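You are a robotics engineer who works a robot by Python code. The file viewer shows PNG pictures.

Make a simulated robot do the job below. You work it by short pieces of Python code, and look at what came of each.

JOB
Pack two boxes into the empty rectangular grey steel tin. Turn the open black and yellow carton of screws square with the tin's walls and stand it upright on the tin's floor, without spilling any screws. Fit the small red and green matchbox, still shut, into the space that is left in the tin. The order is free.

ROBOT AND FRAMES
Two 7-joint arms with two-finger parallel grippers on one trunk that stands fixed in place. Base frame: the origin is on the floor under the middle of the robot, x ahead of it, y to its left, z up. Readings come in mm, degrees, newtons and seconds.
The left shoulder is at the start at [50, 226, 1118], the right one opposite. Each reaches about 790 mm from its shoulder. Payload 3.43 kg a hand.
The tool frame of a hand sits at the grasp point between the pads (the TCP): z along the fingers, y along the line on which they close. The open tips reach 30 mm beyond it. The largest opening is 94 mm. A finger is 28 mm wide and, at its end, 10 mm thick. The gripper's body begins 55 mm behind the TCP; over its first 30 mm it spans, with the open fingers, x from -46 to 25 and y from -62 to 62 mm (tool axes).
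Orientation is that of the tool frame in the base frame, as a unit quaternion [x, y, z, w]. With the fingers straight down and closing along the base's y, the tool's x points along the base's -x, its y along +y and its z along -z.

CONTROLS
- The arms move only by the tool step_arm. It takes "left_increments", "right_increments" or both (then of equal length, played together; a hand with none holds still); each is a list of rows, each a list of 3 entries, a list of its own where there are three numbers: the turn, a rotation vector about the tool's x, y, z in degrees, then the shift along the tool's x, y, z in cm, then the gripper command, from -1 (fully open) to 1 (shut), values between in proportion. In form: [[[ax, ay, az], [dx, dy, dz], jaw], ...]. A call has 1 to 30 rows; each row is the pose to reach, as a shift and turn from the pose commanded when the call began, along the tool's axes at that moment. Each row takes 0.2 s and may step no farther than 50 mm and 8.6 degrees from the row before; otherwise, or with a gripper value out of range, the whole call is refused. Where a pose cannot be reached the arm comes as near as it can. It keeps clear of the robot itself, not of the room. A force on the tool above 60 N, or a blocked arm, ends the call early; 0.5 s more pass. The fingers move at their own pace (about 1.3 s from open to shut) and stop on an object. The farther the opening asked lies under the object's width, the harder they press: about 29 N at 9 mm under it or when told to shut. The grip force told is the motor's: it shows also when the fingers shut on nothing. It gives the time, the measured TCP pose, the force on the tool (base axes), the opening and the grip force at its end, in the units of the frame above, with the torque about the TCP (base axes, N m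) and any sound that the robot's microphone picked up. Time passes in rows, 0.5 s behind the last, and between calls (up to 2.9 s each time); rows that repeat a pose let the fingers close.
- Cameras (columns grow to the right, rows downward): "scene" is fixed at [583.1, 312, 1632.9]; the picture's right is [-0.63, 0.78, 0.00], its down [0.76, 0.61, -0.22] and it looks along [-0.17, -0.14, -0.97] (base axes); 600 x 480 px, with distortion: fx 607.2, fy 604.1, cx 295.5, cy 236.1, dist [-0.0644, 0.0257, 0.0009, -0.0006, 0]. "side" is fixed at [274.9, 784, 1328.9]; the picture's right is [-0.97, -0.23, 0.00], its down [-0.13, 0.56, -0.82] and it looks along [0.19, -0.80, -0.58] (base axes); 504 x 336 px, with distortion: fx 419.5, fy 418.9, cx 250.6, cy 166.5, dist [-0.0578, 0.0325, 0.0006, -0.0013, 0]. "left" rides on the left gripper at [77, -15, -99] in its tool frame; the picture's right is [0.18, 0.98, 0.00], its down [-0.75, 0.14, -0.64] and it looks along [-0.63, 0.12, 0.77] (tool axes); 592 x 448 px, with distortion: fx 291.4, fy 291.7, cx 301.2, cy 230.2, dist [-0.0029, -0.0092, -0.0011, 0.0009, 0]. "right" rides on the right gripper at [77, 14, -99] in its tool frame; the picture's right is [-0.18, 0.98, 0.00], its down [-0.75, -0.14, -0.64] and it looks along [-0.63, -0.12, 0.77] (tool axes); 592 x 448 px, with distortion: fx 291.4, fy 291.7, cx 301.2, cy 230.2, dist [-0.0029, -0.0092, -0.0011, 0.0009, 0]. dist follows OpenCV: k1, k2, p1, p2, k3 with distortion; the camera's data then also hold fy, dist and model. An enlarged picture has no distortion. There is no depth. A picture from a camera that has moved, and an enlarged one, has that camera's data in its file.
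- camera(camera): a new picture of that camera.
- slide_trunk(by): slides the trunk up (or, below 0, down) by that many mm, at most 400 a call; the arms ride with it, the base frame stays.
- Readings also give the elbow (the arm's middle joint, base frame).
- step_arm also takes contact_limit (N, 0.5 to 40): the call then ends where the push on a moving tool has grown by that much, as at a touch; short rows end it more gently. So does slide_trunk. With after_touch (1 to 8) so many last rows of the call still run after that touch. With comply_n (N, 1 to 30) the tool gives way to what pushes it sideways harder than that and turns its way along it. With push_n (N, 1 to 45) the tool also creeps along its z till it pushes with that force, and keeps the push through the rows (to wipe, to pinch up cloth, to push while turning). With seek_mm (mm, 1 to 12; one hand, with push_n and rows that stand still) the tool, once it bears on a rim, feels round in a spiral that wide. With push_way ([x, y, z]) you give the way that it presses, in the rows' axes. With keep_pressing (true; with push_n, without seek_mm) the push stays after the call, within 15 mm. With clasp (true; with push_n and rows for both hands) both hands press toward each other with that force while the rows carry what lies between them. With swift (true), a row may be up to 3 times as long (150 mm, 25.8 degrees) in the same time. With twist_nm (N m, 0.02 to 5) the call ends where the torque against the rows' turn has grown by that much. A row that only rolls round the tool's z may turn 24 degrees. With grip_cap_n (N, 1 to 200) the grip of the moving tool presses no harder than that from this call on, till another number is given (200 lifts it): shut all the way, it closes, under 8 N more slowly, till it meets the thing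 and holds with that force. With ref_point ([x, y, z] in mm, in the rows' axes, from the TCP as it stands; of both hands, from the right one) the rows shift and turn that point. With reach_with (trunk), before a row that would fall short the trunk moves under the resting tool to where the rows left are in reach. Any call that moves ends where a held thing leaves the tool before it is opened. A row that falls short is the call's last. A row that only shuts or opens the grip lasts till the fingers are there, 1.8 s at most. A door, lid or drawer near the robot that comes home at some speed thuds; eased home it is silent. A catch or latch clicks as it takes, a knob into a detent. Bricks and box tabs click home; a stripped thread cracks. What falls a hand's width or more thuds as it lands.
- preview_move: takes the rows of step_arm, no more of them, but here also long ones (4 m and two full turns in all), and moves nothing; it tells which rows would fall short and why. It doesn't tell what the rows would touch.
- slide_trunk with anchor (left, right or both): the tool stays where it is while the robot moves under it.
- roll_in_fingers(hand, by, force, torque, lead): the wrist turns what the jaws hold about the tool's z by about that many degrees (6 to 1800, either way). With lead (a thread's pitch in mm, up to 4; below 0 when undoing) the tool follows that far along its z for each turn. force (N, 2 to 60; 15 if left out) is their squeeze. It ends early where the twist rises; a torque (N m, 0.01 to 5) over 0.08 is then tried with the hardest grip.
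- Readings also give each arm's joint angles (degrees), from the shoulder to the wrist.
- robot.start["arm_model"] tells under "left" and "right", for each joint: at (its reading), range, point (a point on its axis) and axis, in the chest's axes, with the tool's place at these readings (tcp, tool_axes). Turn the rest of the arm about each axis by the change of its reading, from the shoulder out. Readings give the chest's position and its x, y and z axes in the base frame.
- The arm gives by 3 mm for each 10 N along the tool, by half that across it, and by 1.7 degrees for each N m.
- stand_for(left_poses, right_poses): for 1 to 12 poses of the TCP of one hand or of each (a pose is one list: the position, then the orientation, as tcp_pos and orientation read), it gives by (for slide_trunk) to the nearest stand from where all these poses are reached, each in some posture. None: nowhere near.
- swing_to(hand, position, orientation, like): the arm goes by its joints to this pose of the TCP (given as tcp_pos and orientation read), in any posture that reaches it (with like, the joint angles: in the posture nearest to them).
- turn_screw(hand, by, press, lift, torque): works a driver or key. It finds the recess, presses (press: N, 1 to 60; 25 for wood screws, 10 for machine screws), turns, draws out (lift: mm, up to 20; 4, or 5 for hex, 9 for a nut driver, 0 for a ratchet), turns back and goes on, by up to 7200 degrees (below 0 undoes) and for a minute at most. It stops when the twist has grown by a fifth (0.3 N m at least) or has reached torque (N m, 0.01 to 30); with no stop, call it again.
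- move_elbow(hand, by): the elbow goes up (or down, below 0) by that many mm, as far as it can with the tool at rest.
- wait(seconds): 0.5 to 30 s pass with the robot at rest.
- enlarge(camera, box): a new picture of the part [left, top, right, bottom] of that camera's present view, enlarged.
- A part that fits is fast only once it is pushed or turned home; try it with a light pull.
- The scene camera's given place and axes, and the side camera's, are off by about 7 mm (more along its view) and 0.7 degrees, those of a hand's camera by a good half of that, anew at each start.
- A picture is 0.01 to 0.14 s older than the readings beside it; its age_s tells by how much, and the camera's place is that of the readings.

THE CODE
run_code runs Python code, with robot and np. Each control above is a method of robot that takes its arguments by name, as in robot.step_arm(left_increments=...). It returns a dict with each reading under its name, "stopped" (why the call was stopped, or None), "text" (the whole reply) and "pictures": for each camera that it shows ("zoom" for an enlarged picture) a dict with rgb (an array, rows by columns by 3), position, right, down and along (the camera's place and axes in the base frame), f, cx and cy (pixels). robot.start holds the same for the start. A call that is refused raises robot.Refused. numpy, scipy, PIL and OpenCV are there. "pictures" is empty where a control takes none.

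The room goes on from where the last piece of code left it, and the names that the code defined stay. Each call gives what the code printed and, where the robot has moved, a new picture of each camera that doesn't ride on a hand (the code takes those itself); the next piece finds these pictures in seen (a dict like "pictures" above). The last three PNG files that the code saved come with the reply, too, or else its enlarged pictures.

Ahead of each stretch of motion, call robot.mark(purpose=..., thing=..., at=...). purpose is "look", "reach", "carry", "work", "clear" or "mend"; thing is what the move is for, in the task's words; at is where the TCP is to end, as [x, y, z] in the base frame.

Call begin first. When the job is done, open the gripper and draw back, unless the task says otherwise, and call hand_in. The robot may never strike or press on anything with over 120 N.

Request:
begin()

```text
The code runs in /workdir/runs/start0.
time: 0.0
left_tcp_pos: [331.3, 346.3, 1060.8]
left_orientation: [0.0, 1.0, -0.001, 0.0]
left_force: [0.1, -0.9, -0.2]
left_moment: [0.01, -0.03, 0.02]
left_opening: 94.0
left_grasp_force: 0.0
left_joint angles: [-5.9, 112.7, 21.1, 120.3, 116.7, -90.4, 35.9]
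left_elbow: [80.6, 503.7, 1239.6]
right_tcp_pos: [465.8, 2.4, 1021.5]
right_orientation: [0.0, 1.0, 0.001, 0.0]
right_force: [-0.1, 0.3, 1.1]
right_moment: [0.0, 0.01, -0.02]
right_opening: 94.1
right_grasp_force: 0.0
right_joint angles: [96.4, 10.9, -81.2, 80.2, -85.5, 100.9, -109.8]
right_elbow: [350.1, -265.0, 1153.3]
trunk travel left (down, up): [-145.0, 121.0]
chest position: [-0.1, -0.1, 1117.4]
chest axes: [[1.0, 0.0004, 0.0], [-0.0004, 1.0, 0.0], [0.0, 0.0, 1.0]]
at 0 s; pictures: scene, side
```

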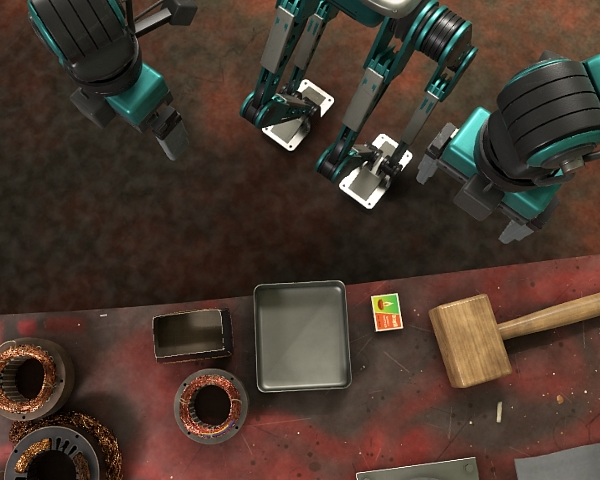

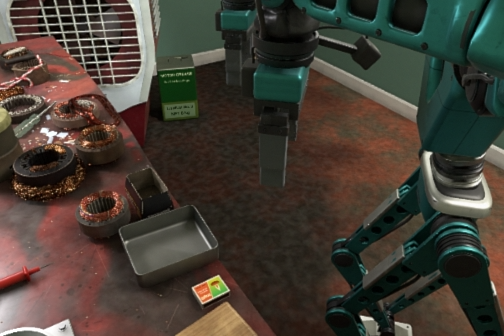

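```python
from PIL import Image
import pickle
print(robot.start.keys())
for k,v in robot.start['pictures'].items():
    print(k,{a:b for a,b in v.items() if a!='rgb'})
z1=robot.enlarge(camera='scene',box=[135,260,425,420])
z2=robot.enlarge(camera='side',box=[100,155,250,320])
for z in (z1,z2):
    p=z['pictures']['zoom']; print(p['rgb'].shape,{a:b for a,b in p.items() if a!='rgb'})
print(robot.start['arm_model'])
```

```text
dict_keys(['stopped', 'text', 'time', 'left_tcp_pos', 'left_orientation', 'left_force', 'left_moment', 'left_opening', 'left_grasp_force', 'left_joint angles', 'left_elbow', 'right_tcp_pos', 'right_orientation', 'right_force', 'right_moment', 'right_opening', 'right_grasp_force', 'right_joint angles', 'right_elbow', 'trunk travel left (down, up)', 'chest position', 'chest axes', 'pictures', 'arm_model'])
scene {'position': array([ 583.1,  312. , 1632.9]), 'right': array([-0.6275,  0.7786,  0.    ]), 'down': array([ 0.759 ,  0.6117, -0.2232]), 'along': array([-0.1738, -0.14  , -0.9748]), 'f': 607.2, 'cx': 295.5, 'cy': 236.1, 'fy': 604.1, 'dist': array([-0.0644,  0.0257,  0.0009, -0.0006,  0.    ]), 'model': 'radial', 'age_s': 0.026}
right {'position': array([ 387.8,   15.2, 1120.8]), 'right': array([1.825e-01, 9.832e-01, 3.000e-04]), 'down': array([ 0.752 , -0.1397,  0.6441]), 'along': array([ 0.6333, -0.1173, -0.765 ]), 'f': 291.4, 'cx': 301.2, 'cy': 230.2, 'fy': 291.7, 'dist': array([-0.0029, -0.0092, -0.0011,  0.0009,  0.    ]), 'model': 'radial', 'age_s': 0.041}
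left {'position': array([ 252.4,  330.5, 1158. ]), 'right': array([-1.859e-01,  9.826e-01, -3.000e-04]), 'down': array([0.7534, 0.1427, 0.6419]), 'along': array([ 0.6307,  0.1191, -0.7668]), 'f': 291.4, 'cx': 301.2, 'cy': 230.2, 'fy': 291.7, 'dist': array([-0.0029, -0.0092, -0.0011,  0.0009,  0.    ]), 'model': 'radial', 'age_s': 0.046}
side {'position': array([ 274.9,  784. , 1328.9]), 'right': array([-0.9729, -0.231 ,  0.    ]), 'down': array([-0.1331,  0.5607, -0.8172]), 'along': array([ 0.1888, -0.7951, -0.5763]), 'f': 419.5, 'cx': 250.6, 'cy': 166.5, 'fy': 418.9, 'dist': array([-0.0578,  0.0325,  0.0006, -0.0013,  0.    ]), 'model': 'radial', 'age_s': 0.042}
(479, 600, 3) {'position': array([ 583.1,  312. , 1632.9]), 'right': array([-0.6275,  0.7786,  0.    ]), 'down': array([ 0.759 ,  0.6117, -0.2232]), 'along': array([-0.1738, -0.14  , -0.9748]), 'f': 1245.5, 'cx': 332.1, 'cy': 23.4, 'age_s': 0.026}
(332, 504, 3) {'position': array([ 274.9,  784. , 1328.9]), 'right': array([-0.9729, -0.231 ,  0.    ]), 'down': array([-0.1331,  0.5607, -0.8172]), 'along': array([ 0.1888, -0.7951, -0.5763]), 'f': 833.1, 'cx': 403.6, 'cy': 22.9, 'age_s': 0.042}
{'left': {'at': [-5.9, 112.73, 21.08, 120.32, 116.72, -90.44, 35.94], 'range': [[-66.0, 170.0], [-23.0, 147.0], [-147.0, 147.0], [2.0, 144.0], [-164.0, 164.0], [-115.0, 115.0], [-172.0, 172.0]], 'point': [[50.0, 161.2, 0.0], [50.0, 225.6, 0.0], [53.6, 309.7, 35.0], [81.3, 503.0, 121.4], [168.0, 462.5, 131.2], [330.0, 345.4, 132.8], [330.1, 345.4, 77.8]], 'axis': [[0.0, -1.0, 0.0], [0.9947, 0.0, -0.1028], [-0.0397, -0.9223, -0.3843], [0.2692, 0.3605, -0.8931], [-0.8106, 0.5855, -0.008], [-0.5855, -0.8106, -0.0002], [-0.0003, 0.0, 1.0]], 'slides': [False, False, False, False, False, False, False], 'tcp': [330.1, 345.4, -57.2], 'tool_axes':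 [[-1.0, -0.0017, -0.0003], [-0.0017, 1.0, 0.0], [0.0003, 0.0, -1.0]]}, 'right': {'at': [96.36, 10.93, -81.15, 80.24, -85.49, 100.92, -109.79], 'range': [[-66.0, 170.0], [-23.0, 147.0], [-147.0, 147.0], [2.0, 144.0], [-164.0, 164.0], [-115.0, 115.0], [-172.0, 172.0]], 'point': [[50.0, -161.2, 0.0], [50.0, -225.6, 0.0], [138.9, -242.9, 9.9], [349.8, -263.8, 36.5], [399.7, -183.9, 55.9], [466.1, 0.8, 93.8], [466.2, 0.8, 38.8]], 'axis': [[0.0, -1.0, 0.0], [0.1108, 0.0, -0.9938], [0.9758, -0.1896, 0.1088], [-0.1385, -0.1511, 0.9788], [0.3321, 0.924, 0.1896], [-0.941, 0.3383, -0.0005], [0.0005, -0.0001, -1.0]], 'slides': [False, False, False, False, False, False, False], 'tcp': [466.2, 0.8, -96.2], 'tool_axes': [[-1.0, -0.0002, -0.0005], [-0.0002, 1.0, -0.0001], [0.0005, -0.0001, -1.0]]}}
at 0 s; pictures: 002_zoom.png, 003_zoom.png
```

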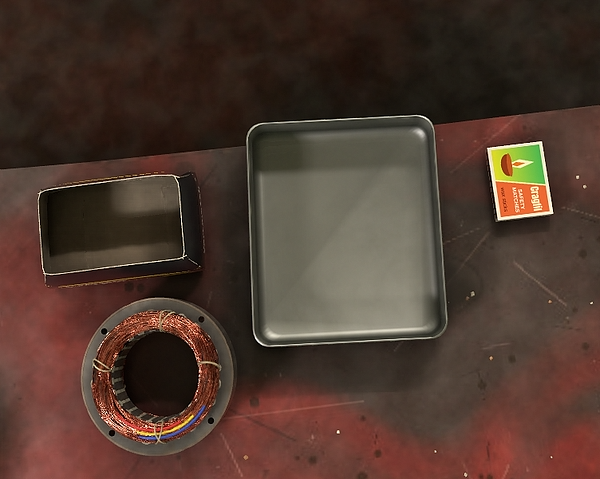

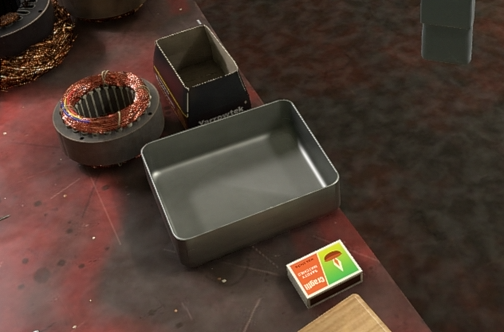

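```python
def save(p,name,scale=1):
    im=Image.fromarray(p['rgb'].astype(np.uint8))
    if scale!=1: im=im.resize((int(im.width*scale),int(im.height*scale)),Image.LANCZOS)
    im.save(name)
l0=robot.camera(camera='left')['pictures']['left']
r0=robot.camera(camera='right')['pictures']['right']
save(l0,'l0.png',1.5);save(r0,'r0.png',1.5)
```

```text
at 0 s; pictures: l0.png, r0.png
```

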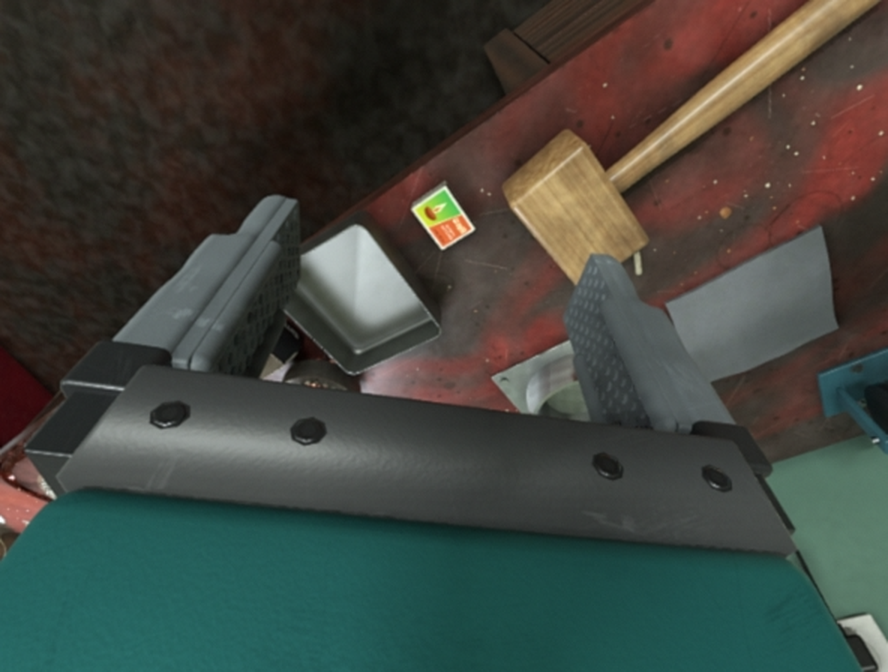

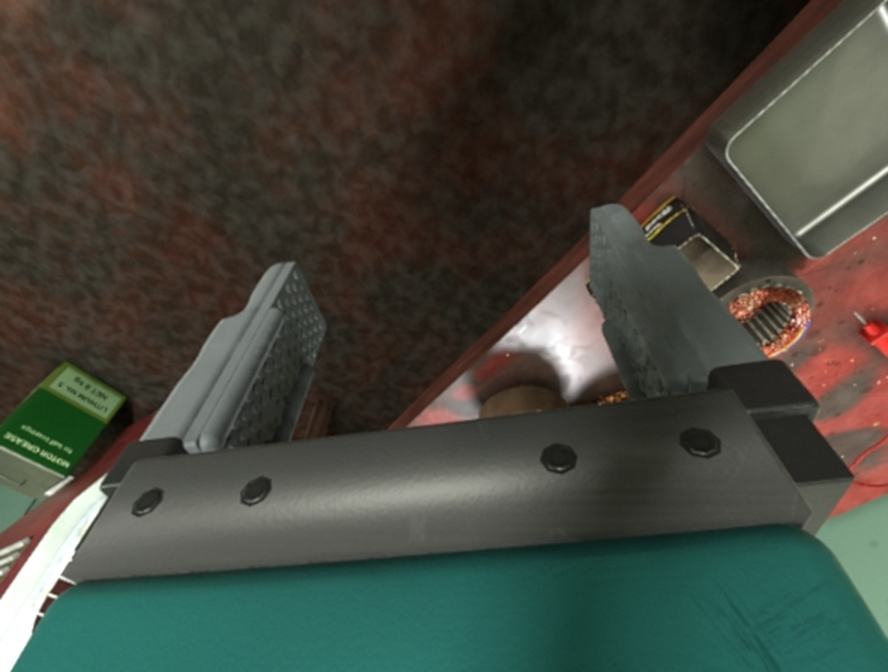

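```python
def zoom(cam,box):
    return robot.enlarge(camera=cam,box=box)['pictures']['zoom']
zc_sc=zoom('scene',[143,295,243,375])
zc_sd=zoom('side',[105,160,195,220])
save(zc_sc,'a.png',1.5);save(zc_sd,'b.png',2)
```

```text
at 0 s; pictures: a.png, b.png
```

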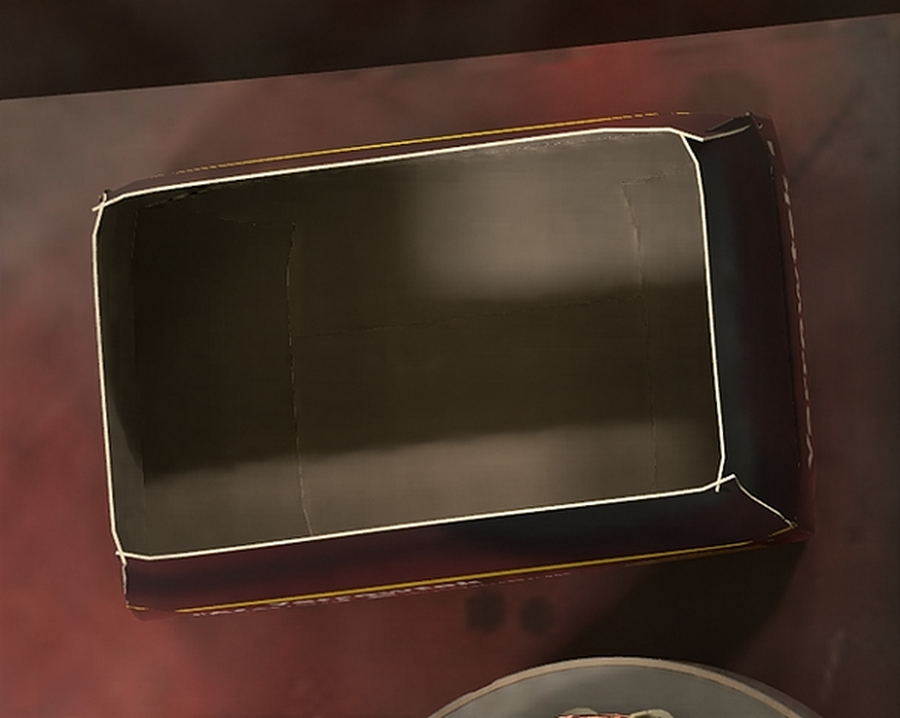

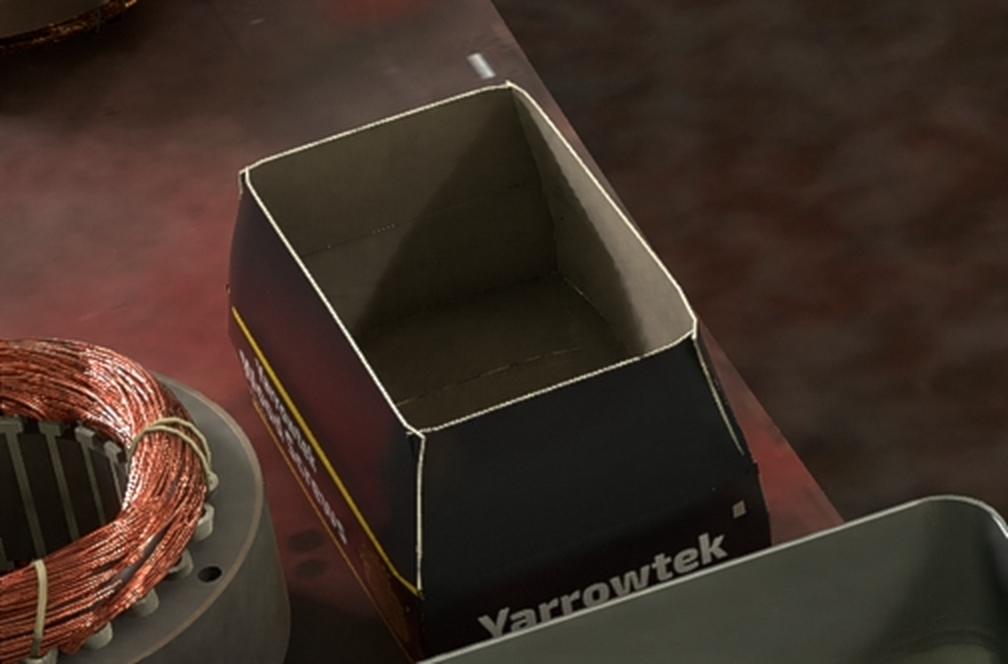

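```python
zt_sc=zoom('scene',[235,272,375,400])
zt_sd=zoom('side',[110,195,230,295])
def gam(p,name,scale=1,g=0.5):
    a=(255*(p['rgb']/255.)**g).astype(np.uint8)
    im=Image.fromarray(a)
    if scale!=1: im=im.resize((int(im.width*scale),int(im.height*scale)),Image.LANCZOS)
    im.save(name)
save(zt_sc,'a.png',2);save(zt_sd,'b.png',2);gam(zc_sc,'c.png',2)
print(zt_sc['rgb'].shape,zt_sd['rgb'].shape,zc_sc['rgb'].shape,zc_sd['rgb'].shape)
```

```text
(479, 600, 3) (332, 504, 3) (479, 600, 3) (332, 504, 3)
at 0 s; pictures: a.png, b.png, c.png
```

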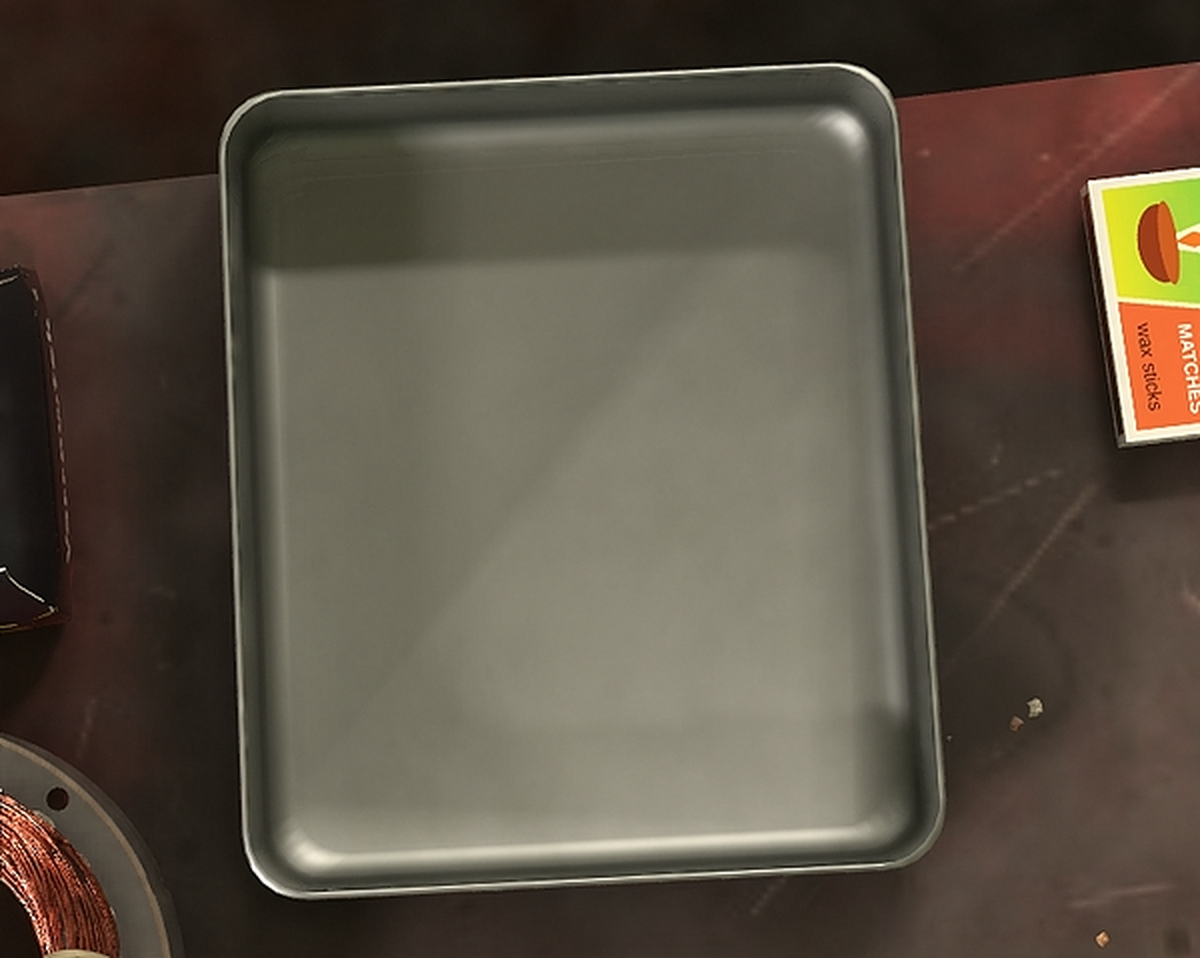

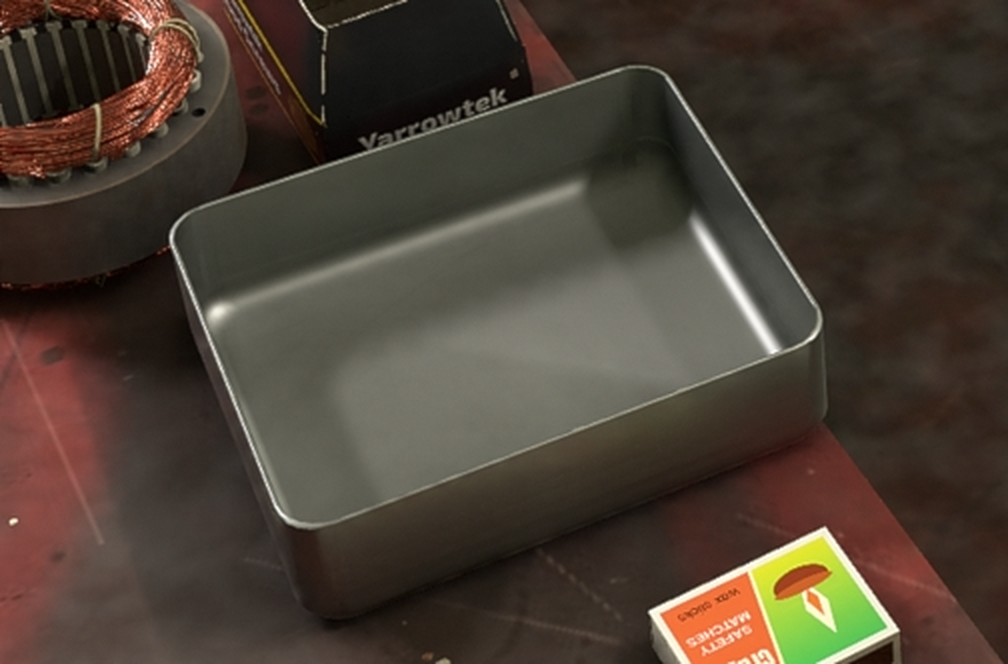

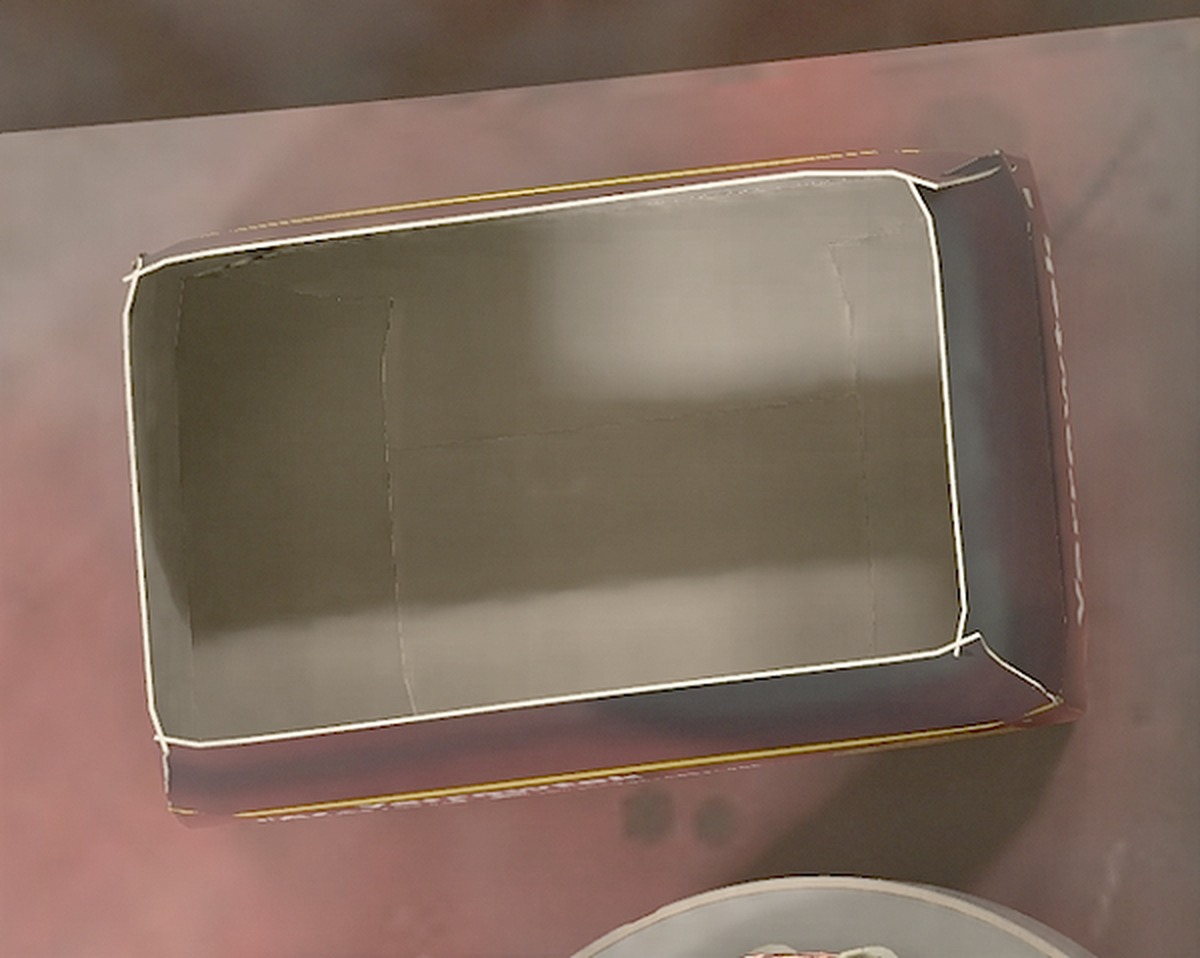

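```python
zm_sc=zoom('scene',[345,275,435,347])
zm_sd=zoom('side',[172,262,250,316])
zm_l=zoom('left',[255,110,340,175])
save(zm_sc,'a.png',2);save(zm_sd,'b.png',2);save(zm_l,'c.png',2)
print(zm_sc['rgb'].shape,zm_sd['rgb'].shape,zm_l['rgb'].shape)
```

```text
(479, 600, 3) (332, 504, 3) (450, 592, 3)
at 0 s; pictures: a.png, b.png, c.png
```

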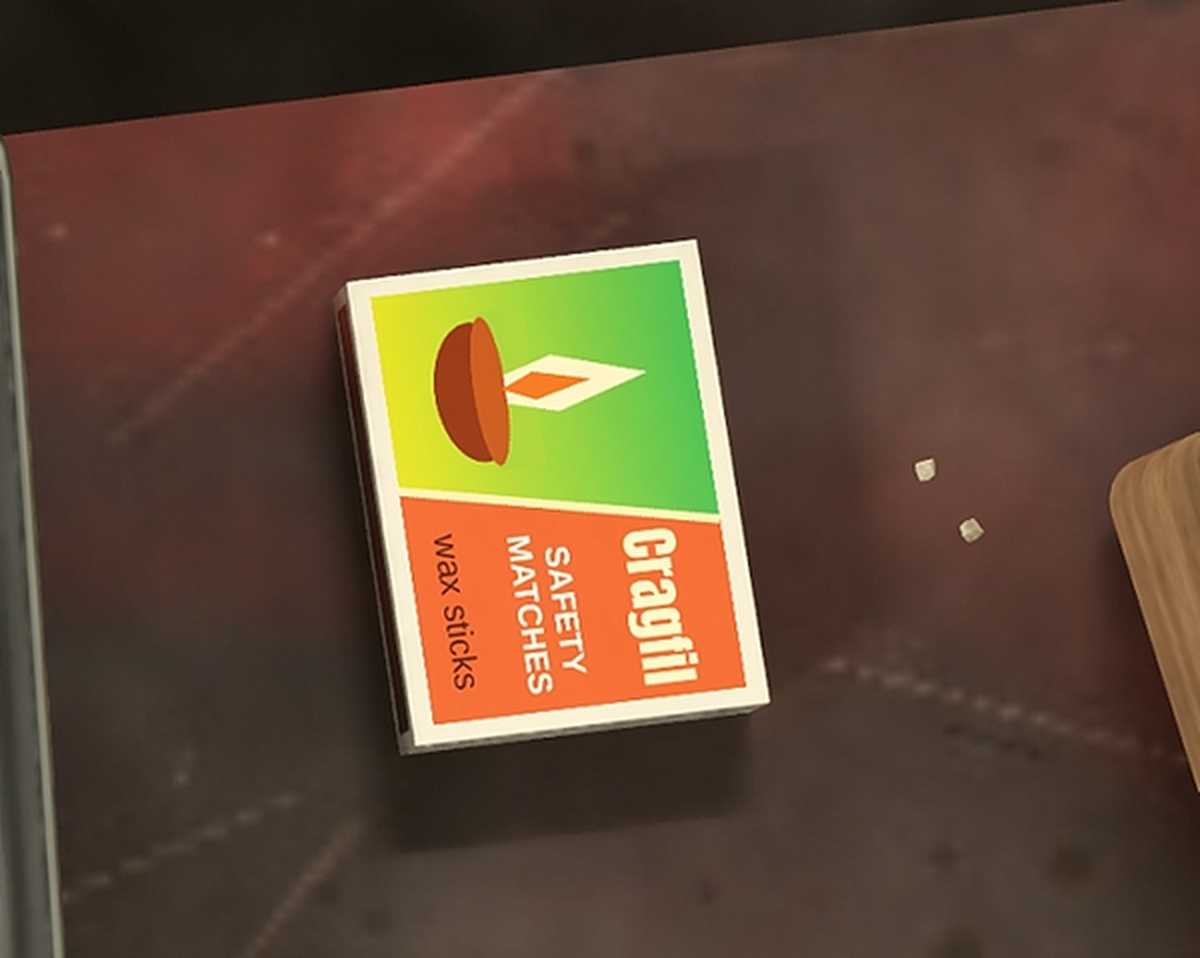

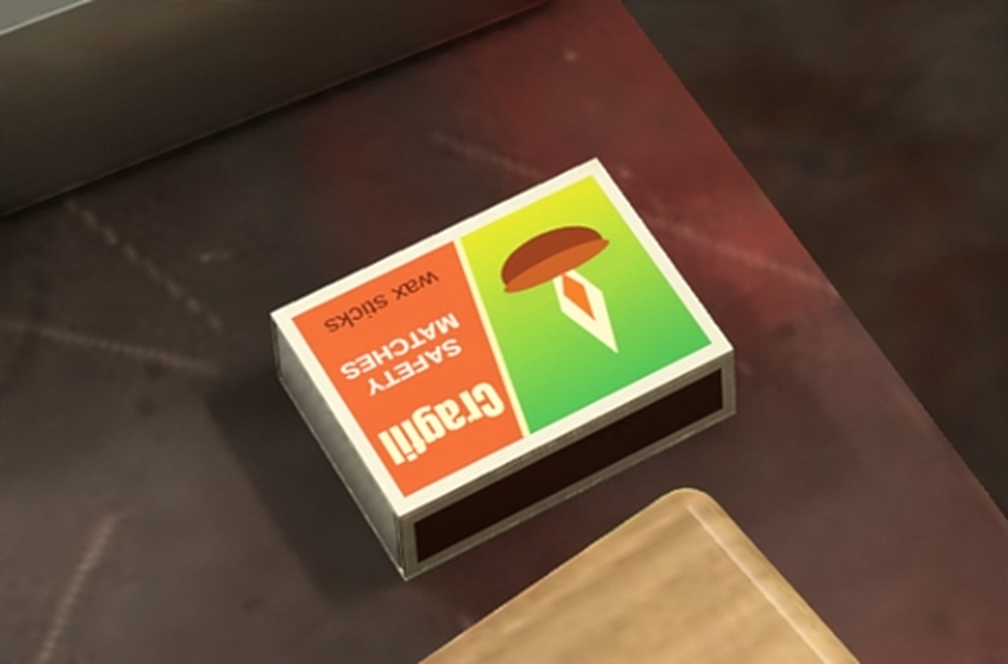

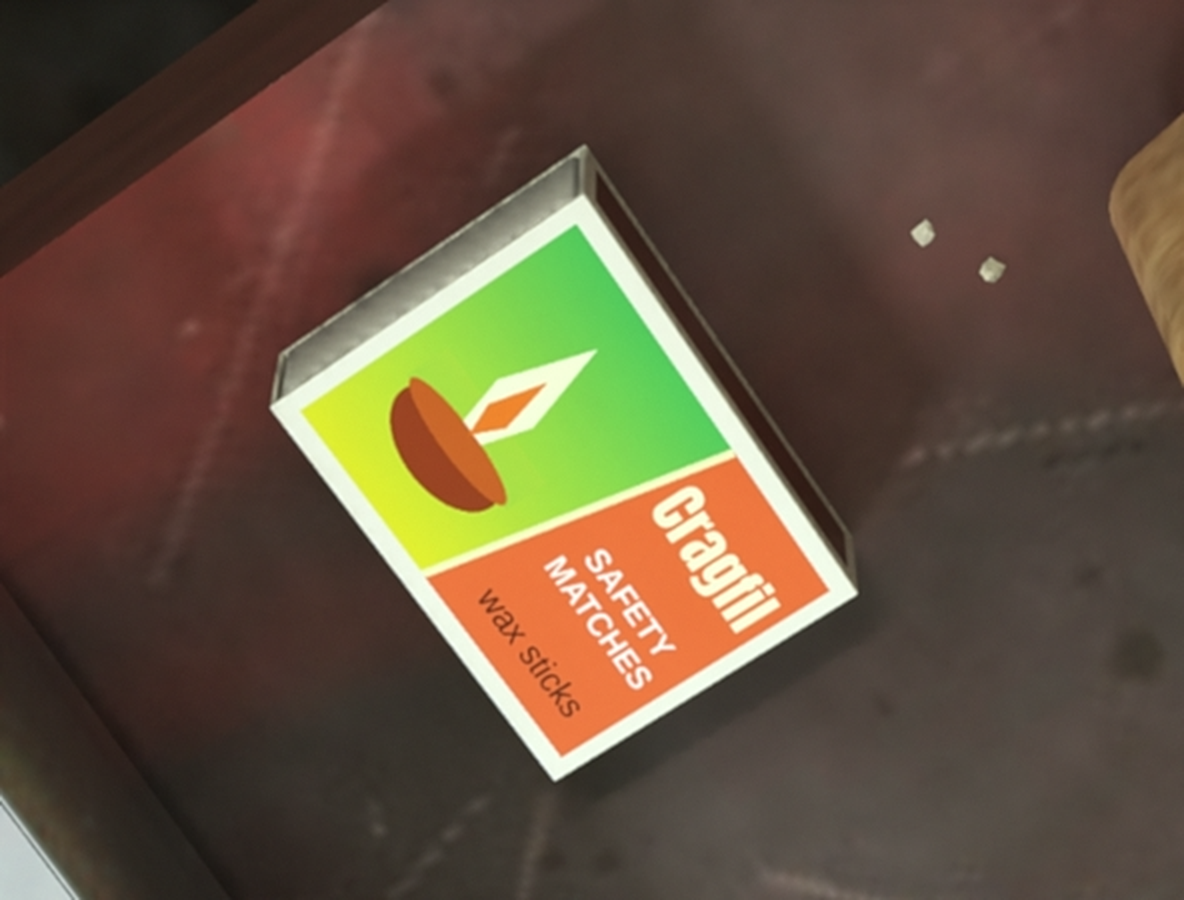

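```python
import cv2
from scipy.spatial.transform import Rotation as R
np.set_printoptions(precision=1,suppress=True)
def ray(p,u,v,s=1):
    u=(u+0.5)/s-0.5; v=(v+0.5)/s-0.5
    fy=p.get('fy',p['f'])
    if 'dist' in p:
        K=np.array([[p['f'],0,p['cx']],[0,fy,p['cy']],[0,0,1]])
        x,y=cv2.undistortPoints(np.array([[[u,v]]],float),K,np.array(p['dist']))[0,0]
    else: x,y=(u-p['cx'])/p['f'],(v-p['cy'])/fy
    d=x*np.array(p['right'])+y*np.array(p['down'])+np.array(p['along'])
    return np.array(p['position'],float),d/np.linalg.norm(d)
def tri(rs):
    A=np.zeros((3,3));b=np.zeros(3)
    for o,d in rs:
        M=np.eye(3)-np.outer(d,d);A+=M;b+=M@o
    x=np.linalg.solve(A,b)
    return x,np.array([np.linalg.norm(np.cross(x-o,d)) for o,d in rs])
def atz(r,z):
    o,d=r;return o+d*(z-o[2])/d[2]
def proj(p,X,s=1):
    q=np.array(X,float)-p['position'];x=q@p['right']/(q@p['along']);y=q@p['down']/(q@p['along'])
    if 'dist' in p:
        k1,k2,p1,p2,k3=p['dist'];r2=x*x+y*y;g=1+k1*r2+k2*r2*r2
        x,y=x*g+2*p1*x*y+p2*(r2+2*x*x),y*g+p1*(r2+2*y*y)+2*p2*x*y
    return np.array([(x*p['f']+p['cx']+.5)*s-.5,(y*p.get('fy',p['f'])+p['cy']+.5)*s-.5])
mb={'A':[(346,283),(597,158),(271,407)],'B':[(696,239),(733,350),(583,196)],'C':[(770,702),(401,516),(857,593)],'D':[(415,746),(271,314),(555,781)]}
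MB={}
for k,v in mb.items():
    rs=[ray(p,*uv,2) for p,uv in zip((zm_sc,zm_sd,zm_l),v)]
    MB[k]=tri(rs)[0]
    print(k,tri(rs),tri(rs[:2]),tri(rs[1:])[0],tri(rs[::2])[0])
ct={'a':[(135,272),(511,85)],'b':[(910,178),(696,330)],'c':[(960,642),(418,433)],'d':[(160,738),(246,171)]}
for k,v in ct.items():
    rs=[ray(p,*uv,2) for p,uv in zip((zc_sc,zc_sd),v)]
    print(k,tri(rs))
zc_r=zoom('right',[400,100,540,240])
zt_l=zoom('left',[180,135,320,260])
zt_r=zoom('right',[440,0,592,180])
gam(zc_r,'a.png',2,0.7);save(zt_l,'b.png',2);save(zt_r,'c.png',2)
```

```text
A (array([431.3, 326.1, 756.4]), array([3.4, 9.3, 7. ])) (array([434.3, 330. , 765.9]), array([4.8, 4.8])) [435.6 322.4 748.4] [427.1 325.8 749.8]
B (array([403.5, 353.6, 756.6]), array([3.3, 9.1, 6.7])) (array([406.6, 356.9, 765.4]), array([5., 5.])) [407.  350.9 749.7] [399.  353.5 750.3]
C (array([439.3, 390.1, 756.6]), array([3.7, 9. , 6.4])) (array([441.7, 393.1, 765.9]), array([5., 5.])) [443.6 387.7 749.5] [435.1 390.1 751.2]
D (array([467.4, 362.6, 756.2]), array([3.9, 9.2, 6.6])) (array([469.5, 366.3, 766. ]), array([5., 5.])) [472.7 359.4 747.9] [463.2 362.4 751.2]
a (array([649.6, 118. , 809.3]), array([4.7, 4.7]))
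b (array([585.6, 179.7, 807.7]), array([4.6, 4.6]))
c (array([622. , 218.4, 807.4]), array([4.7, 4.7]))
d (array([686.9, 155.2, 808.6]), array([4.9, 4.9]))
at 0 s; pictures: a.png, b.png, c.png
```

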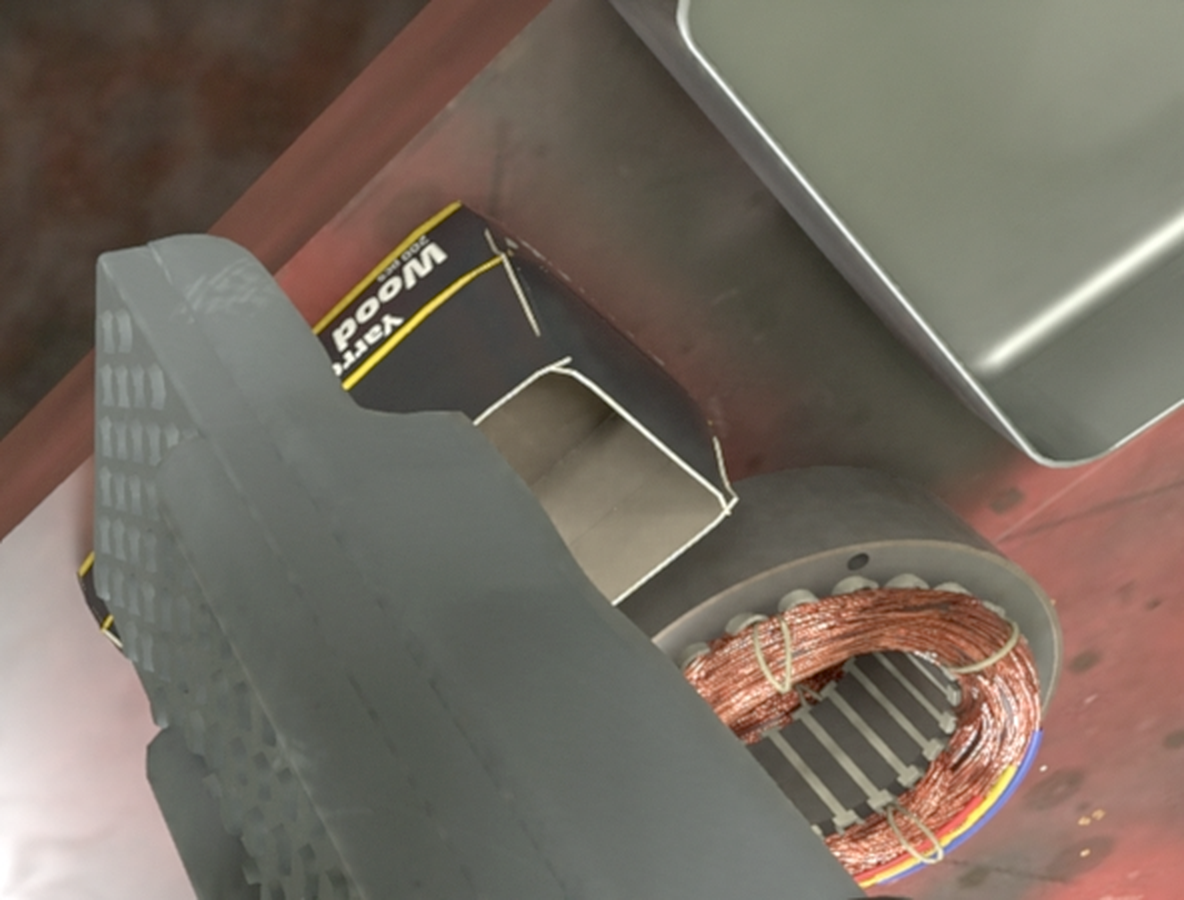

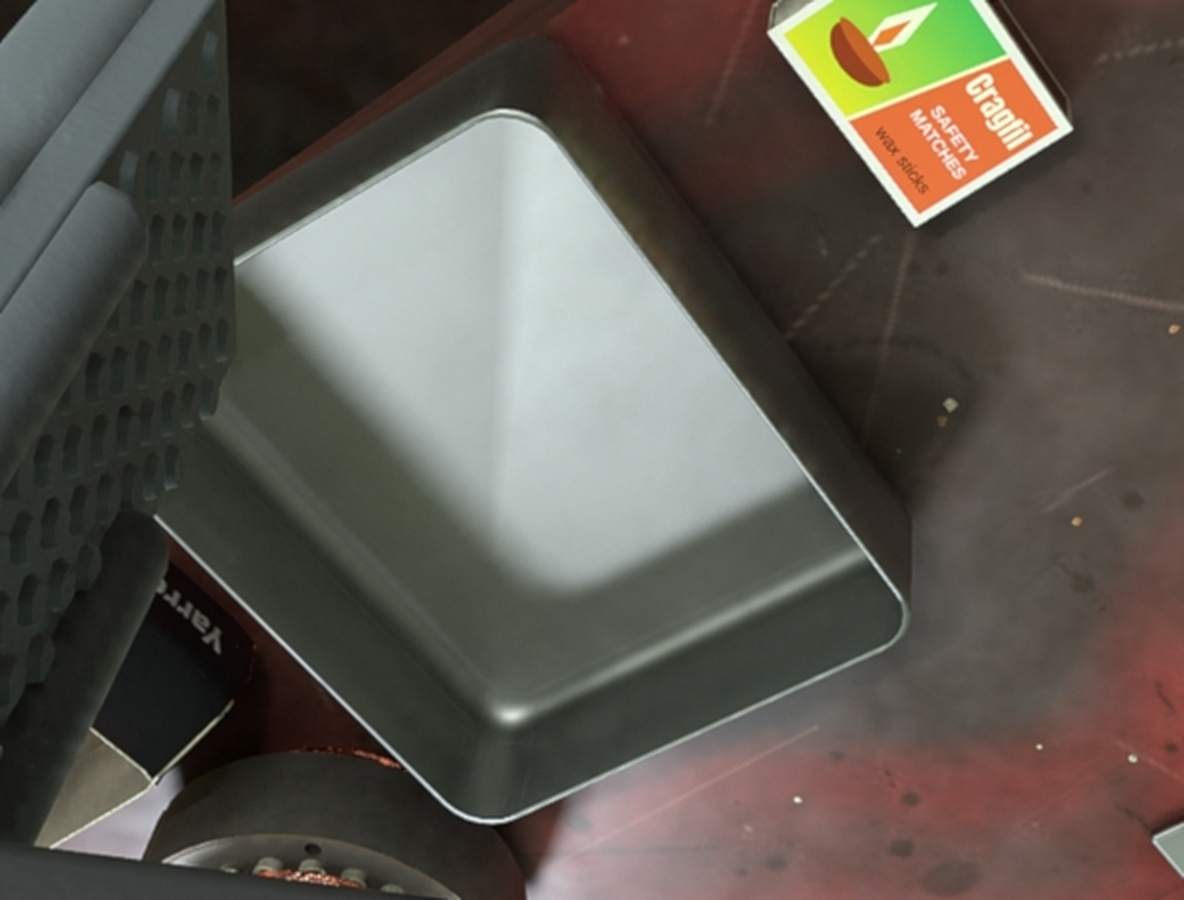

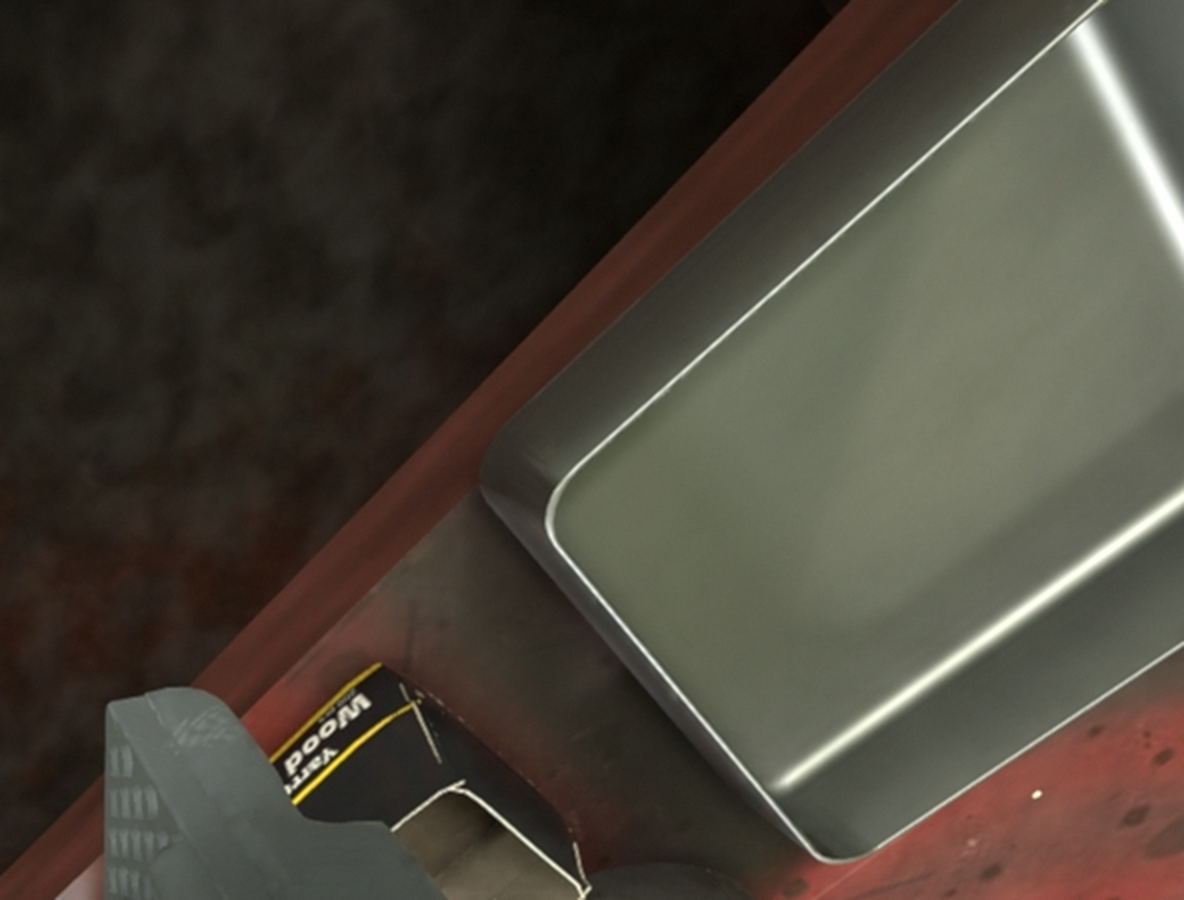

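```python
zg_scl=zoom('scene',[405,130,555,250])
zg_scr=zoom('scene',[120,85,220,165])
zg_sd=zoom('side',[190,50,340,195])
gam(zg_scl,'a.png',2,0.7);gam(zg_scr,'b.png',2,.7);gam(zg_sd,'c.png',2.5,.7)
```

```text
at 0 s; pictures: a.png, b.png, c.png
```

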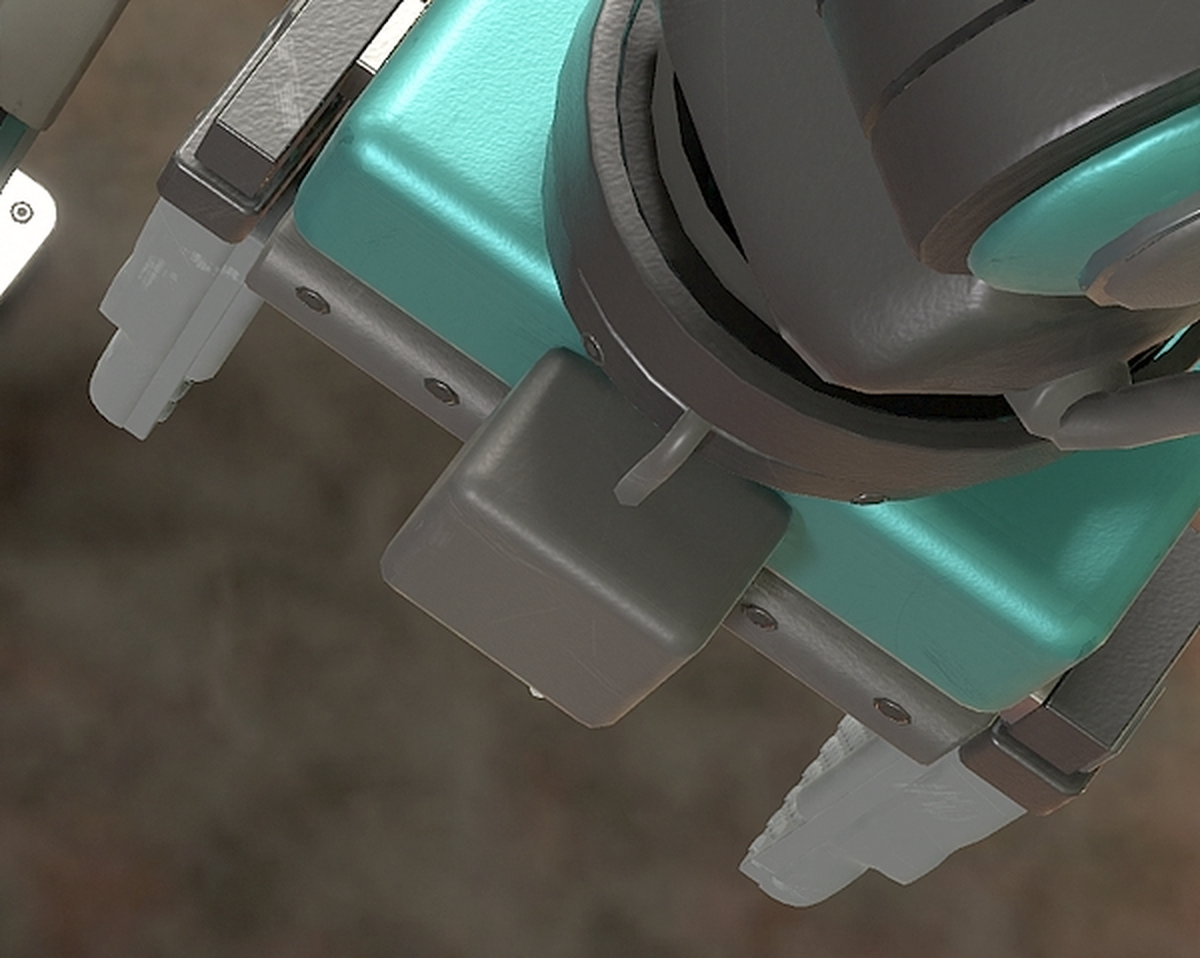

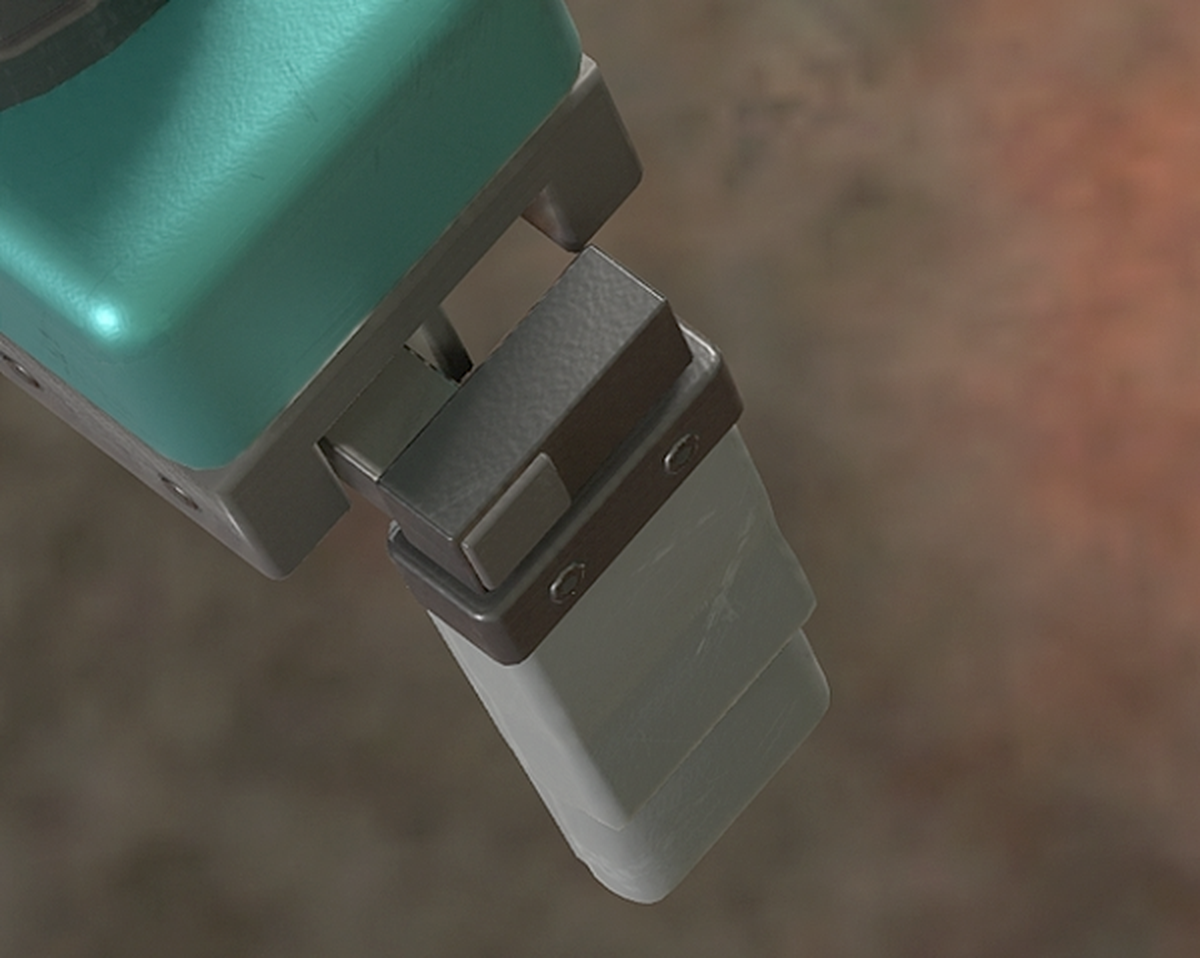

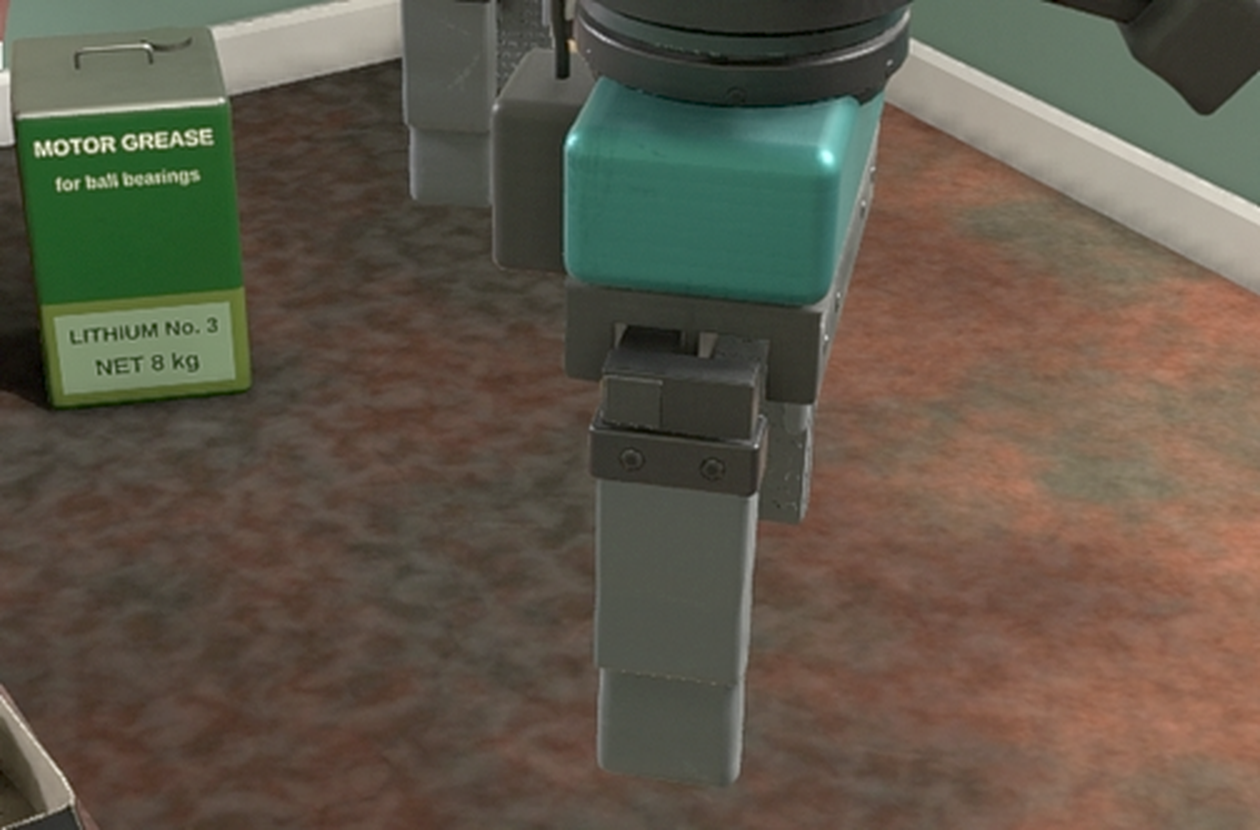

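```python
zs_sc=zoom('scene',[330,270,600,480])
zs_l=zoom('left',[230,90,570,330])
zs_sd=zoom('side',[0,170,260,336])
gam(zs_sc,'a.png',2,0.8);gam(zs_l,'b.png',2,.8);gam(zs_sd,'c.png',2.5,.8)
```

```text
at 0 s; pictures: a.png, b.png, c.png
```

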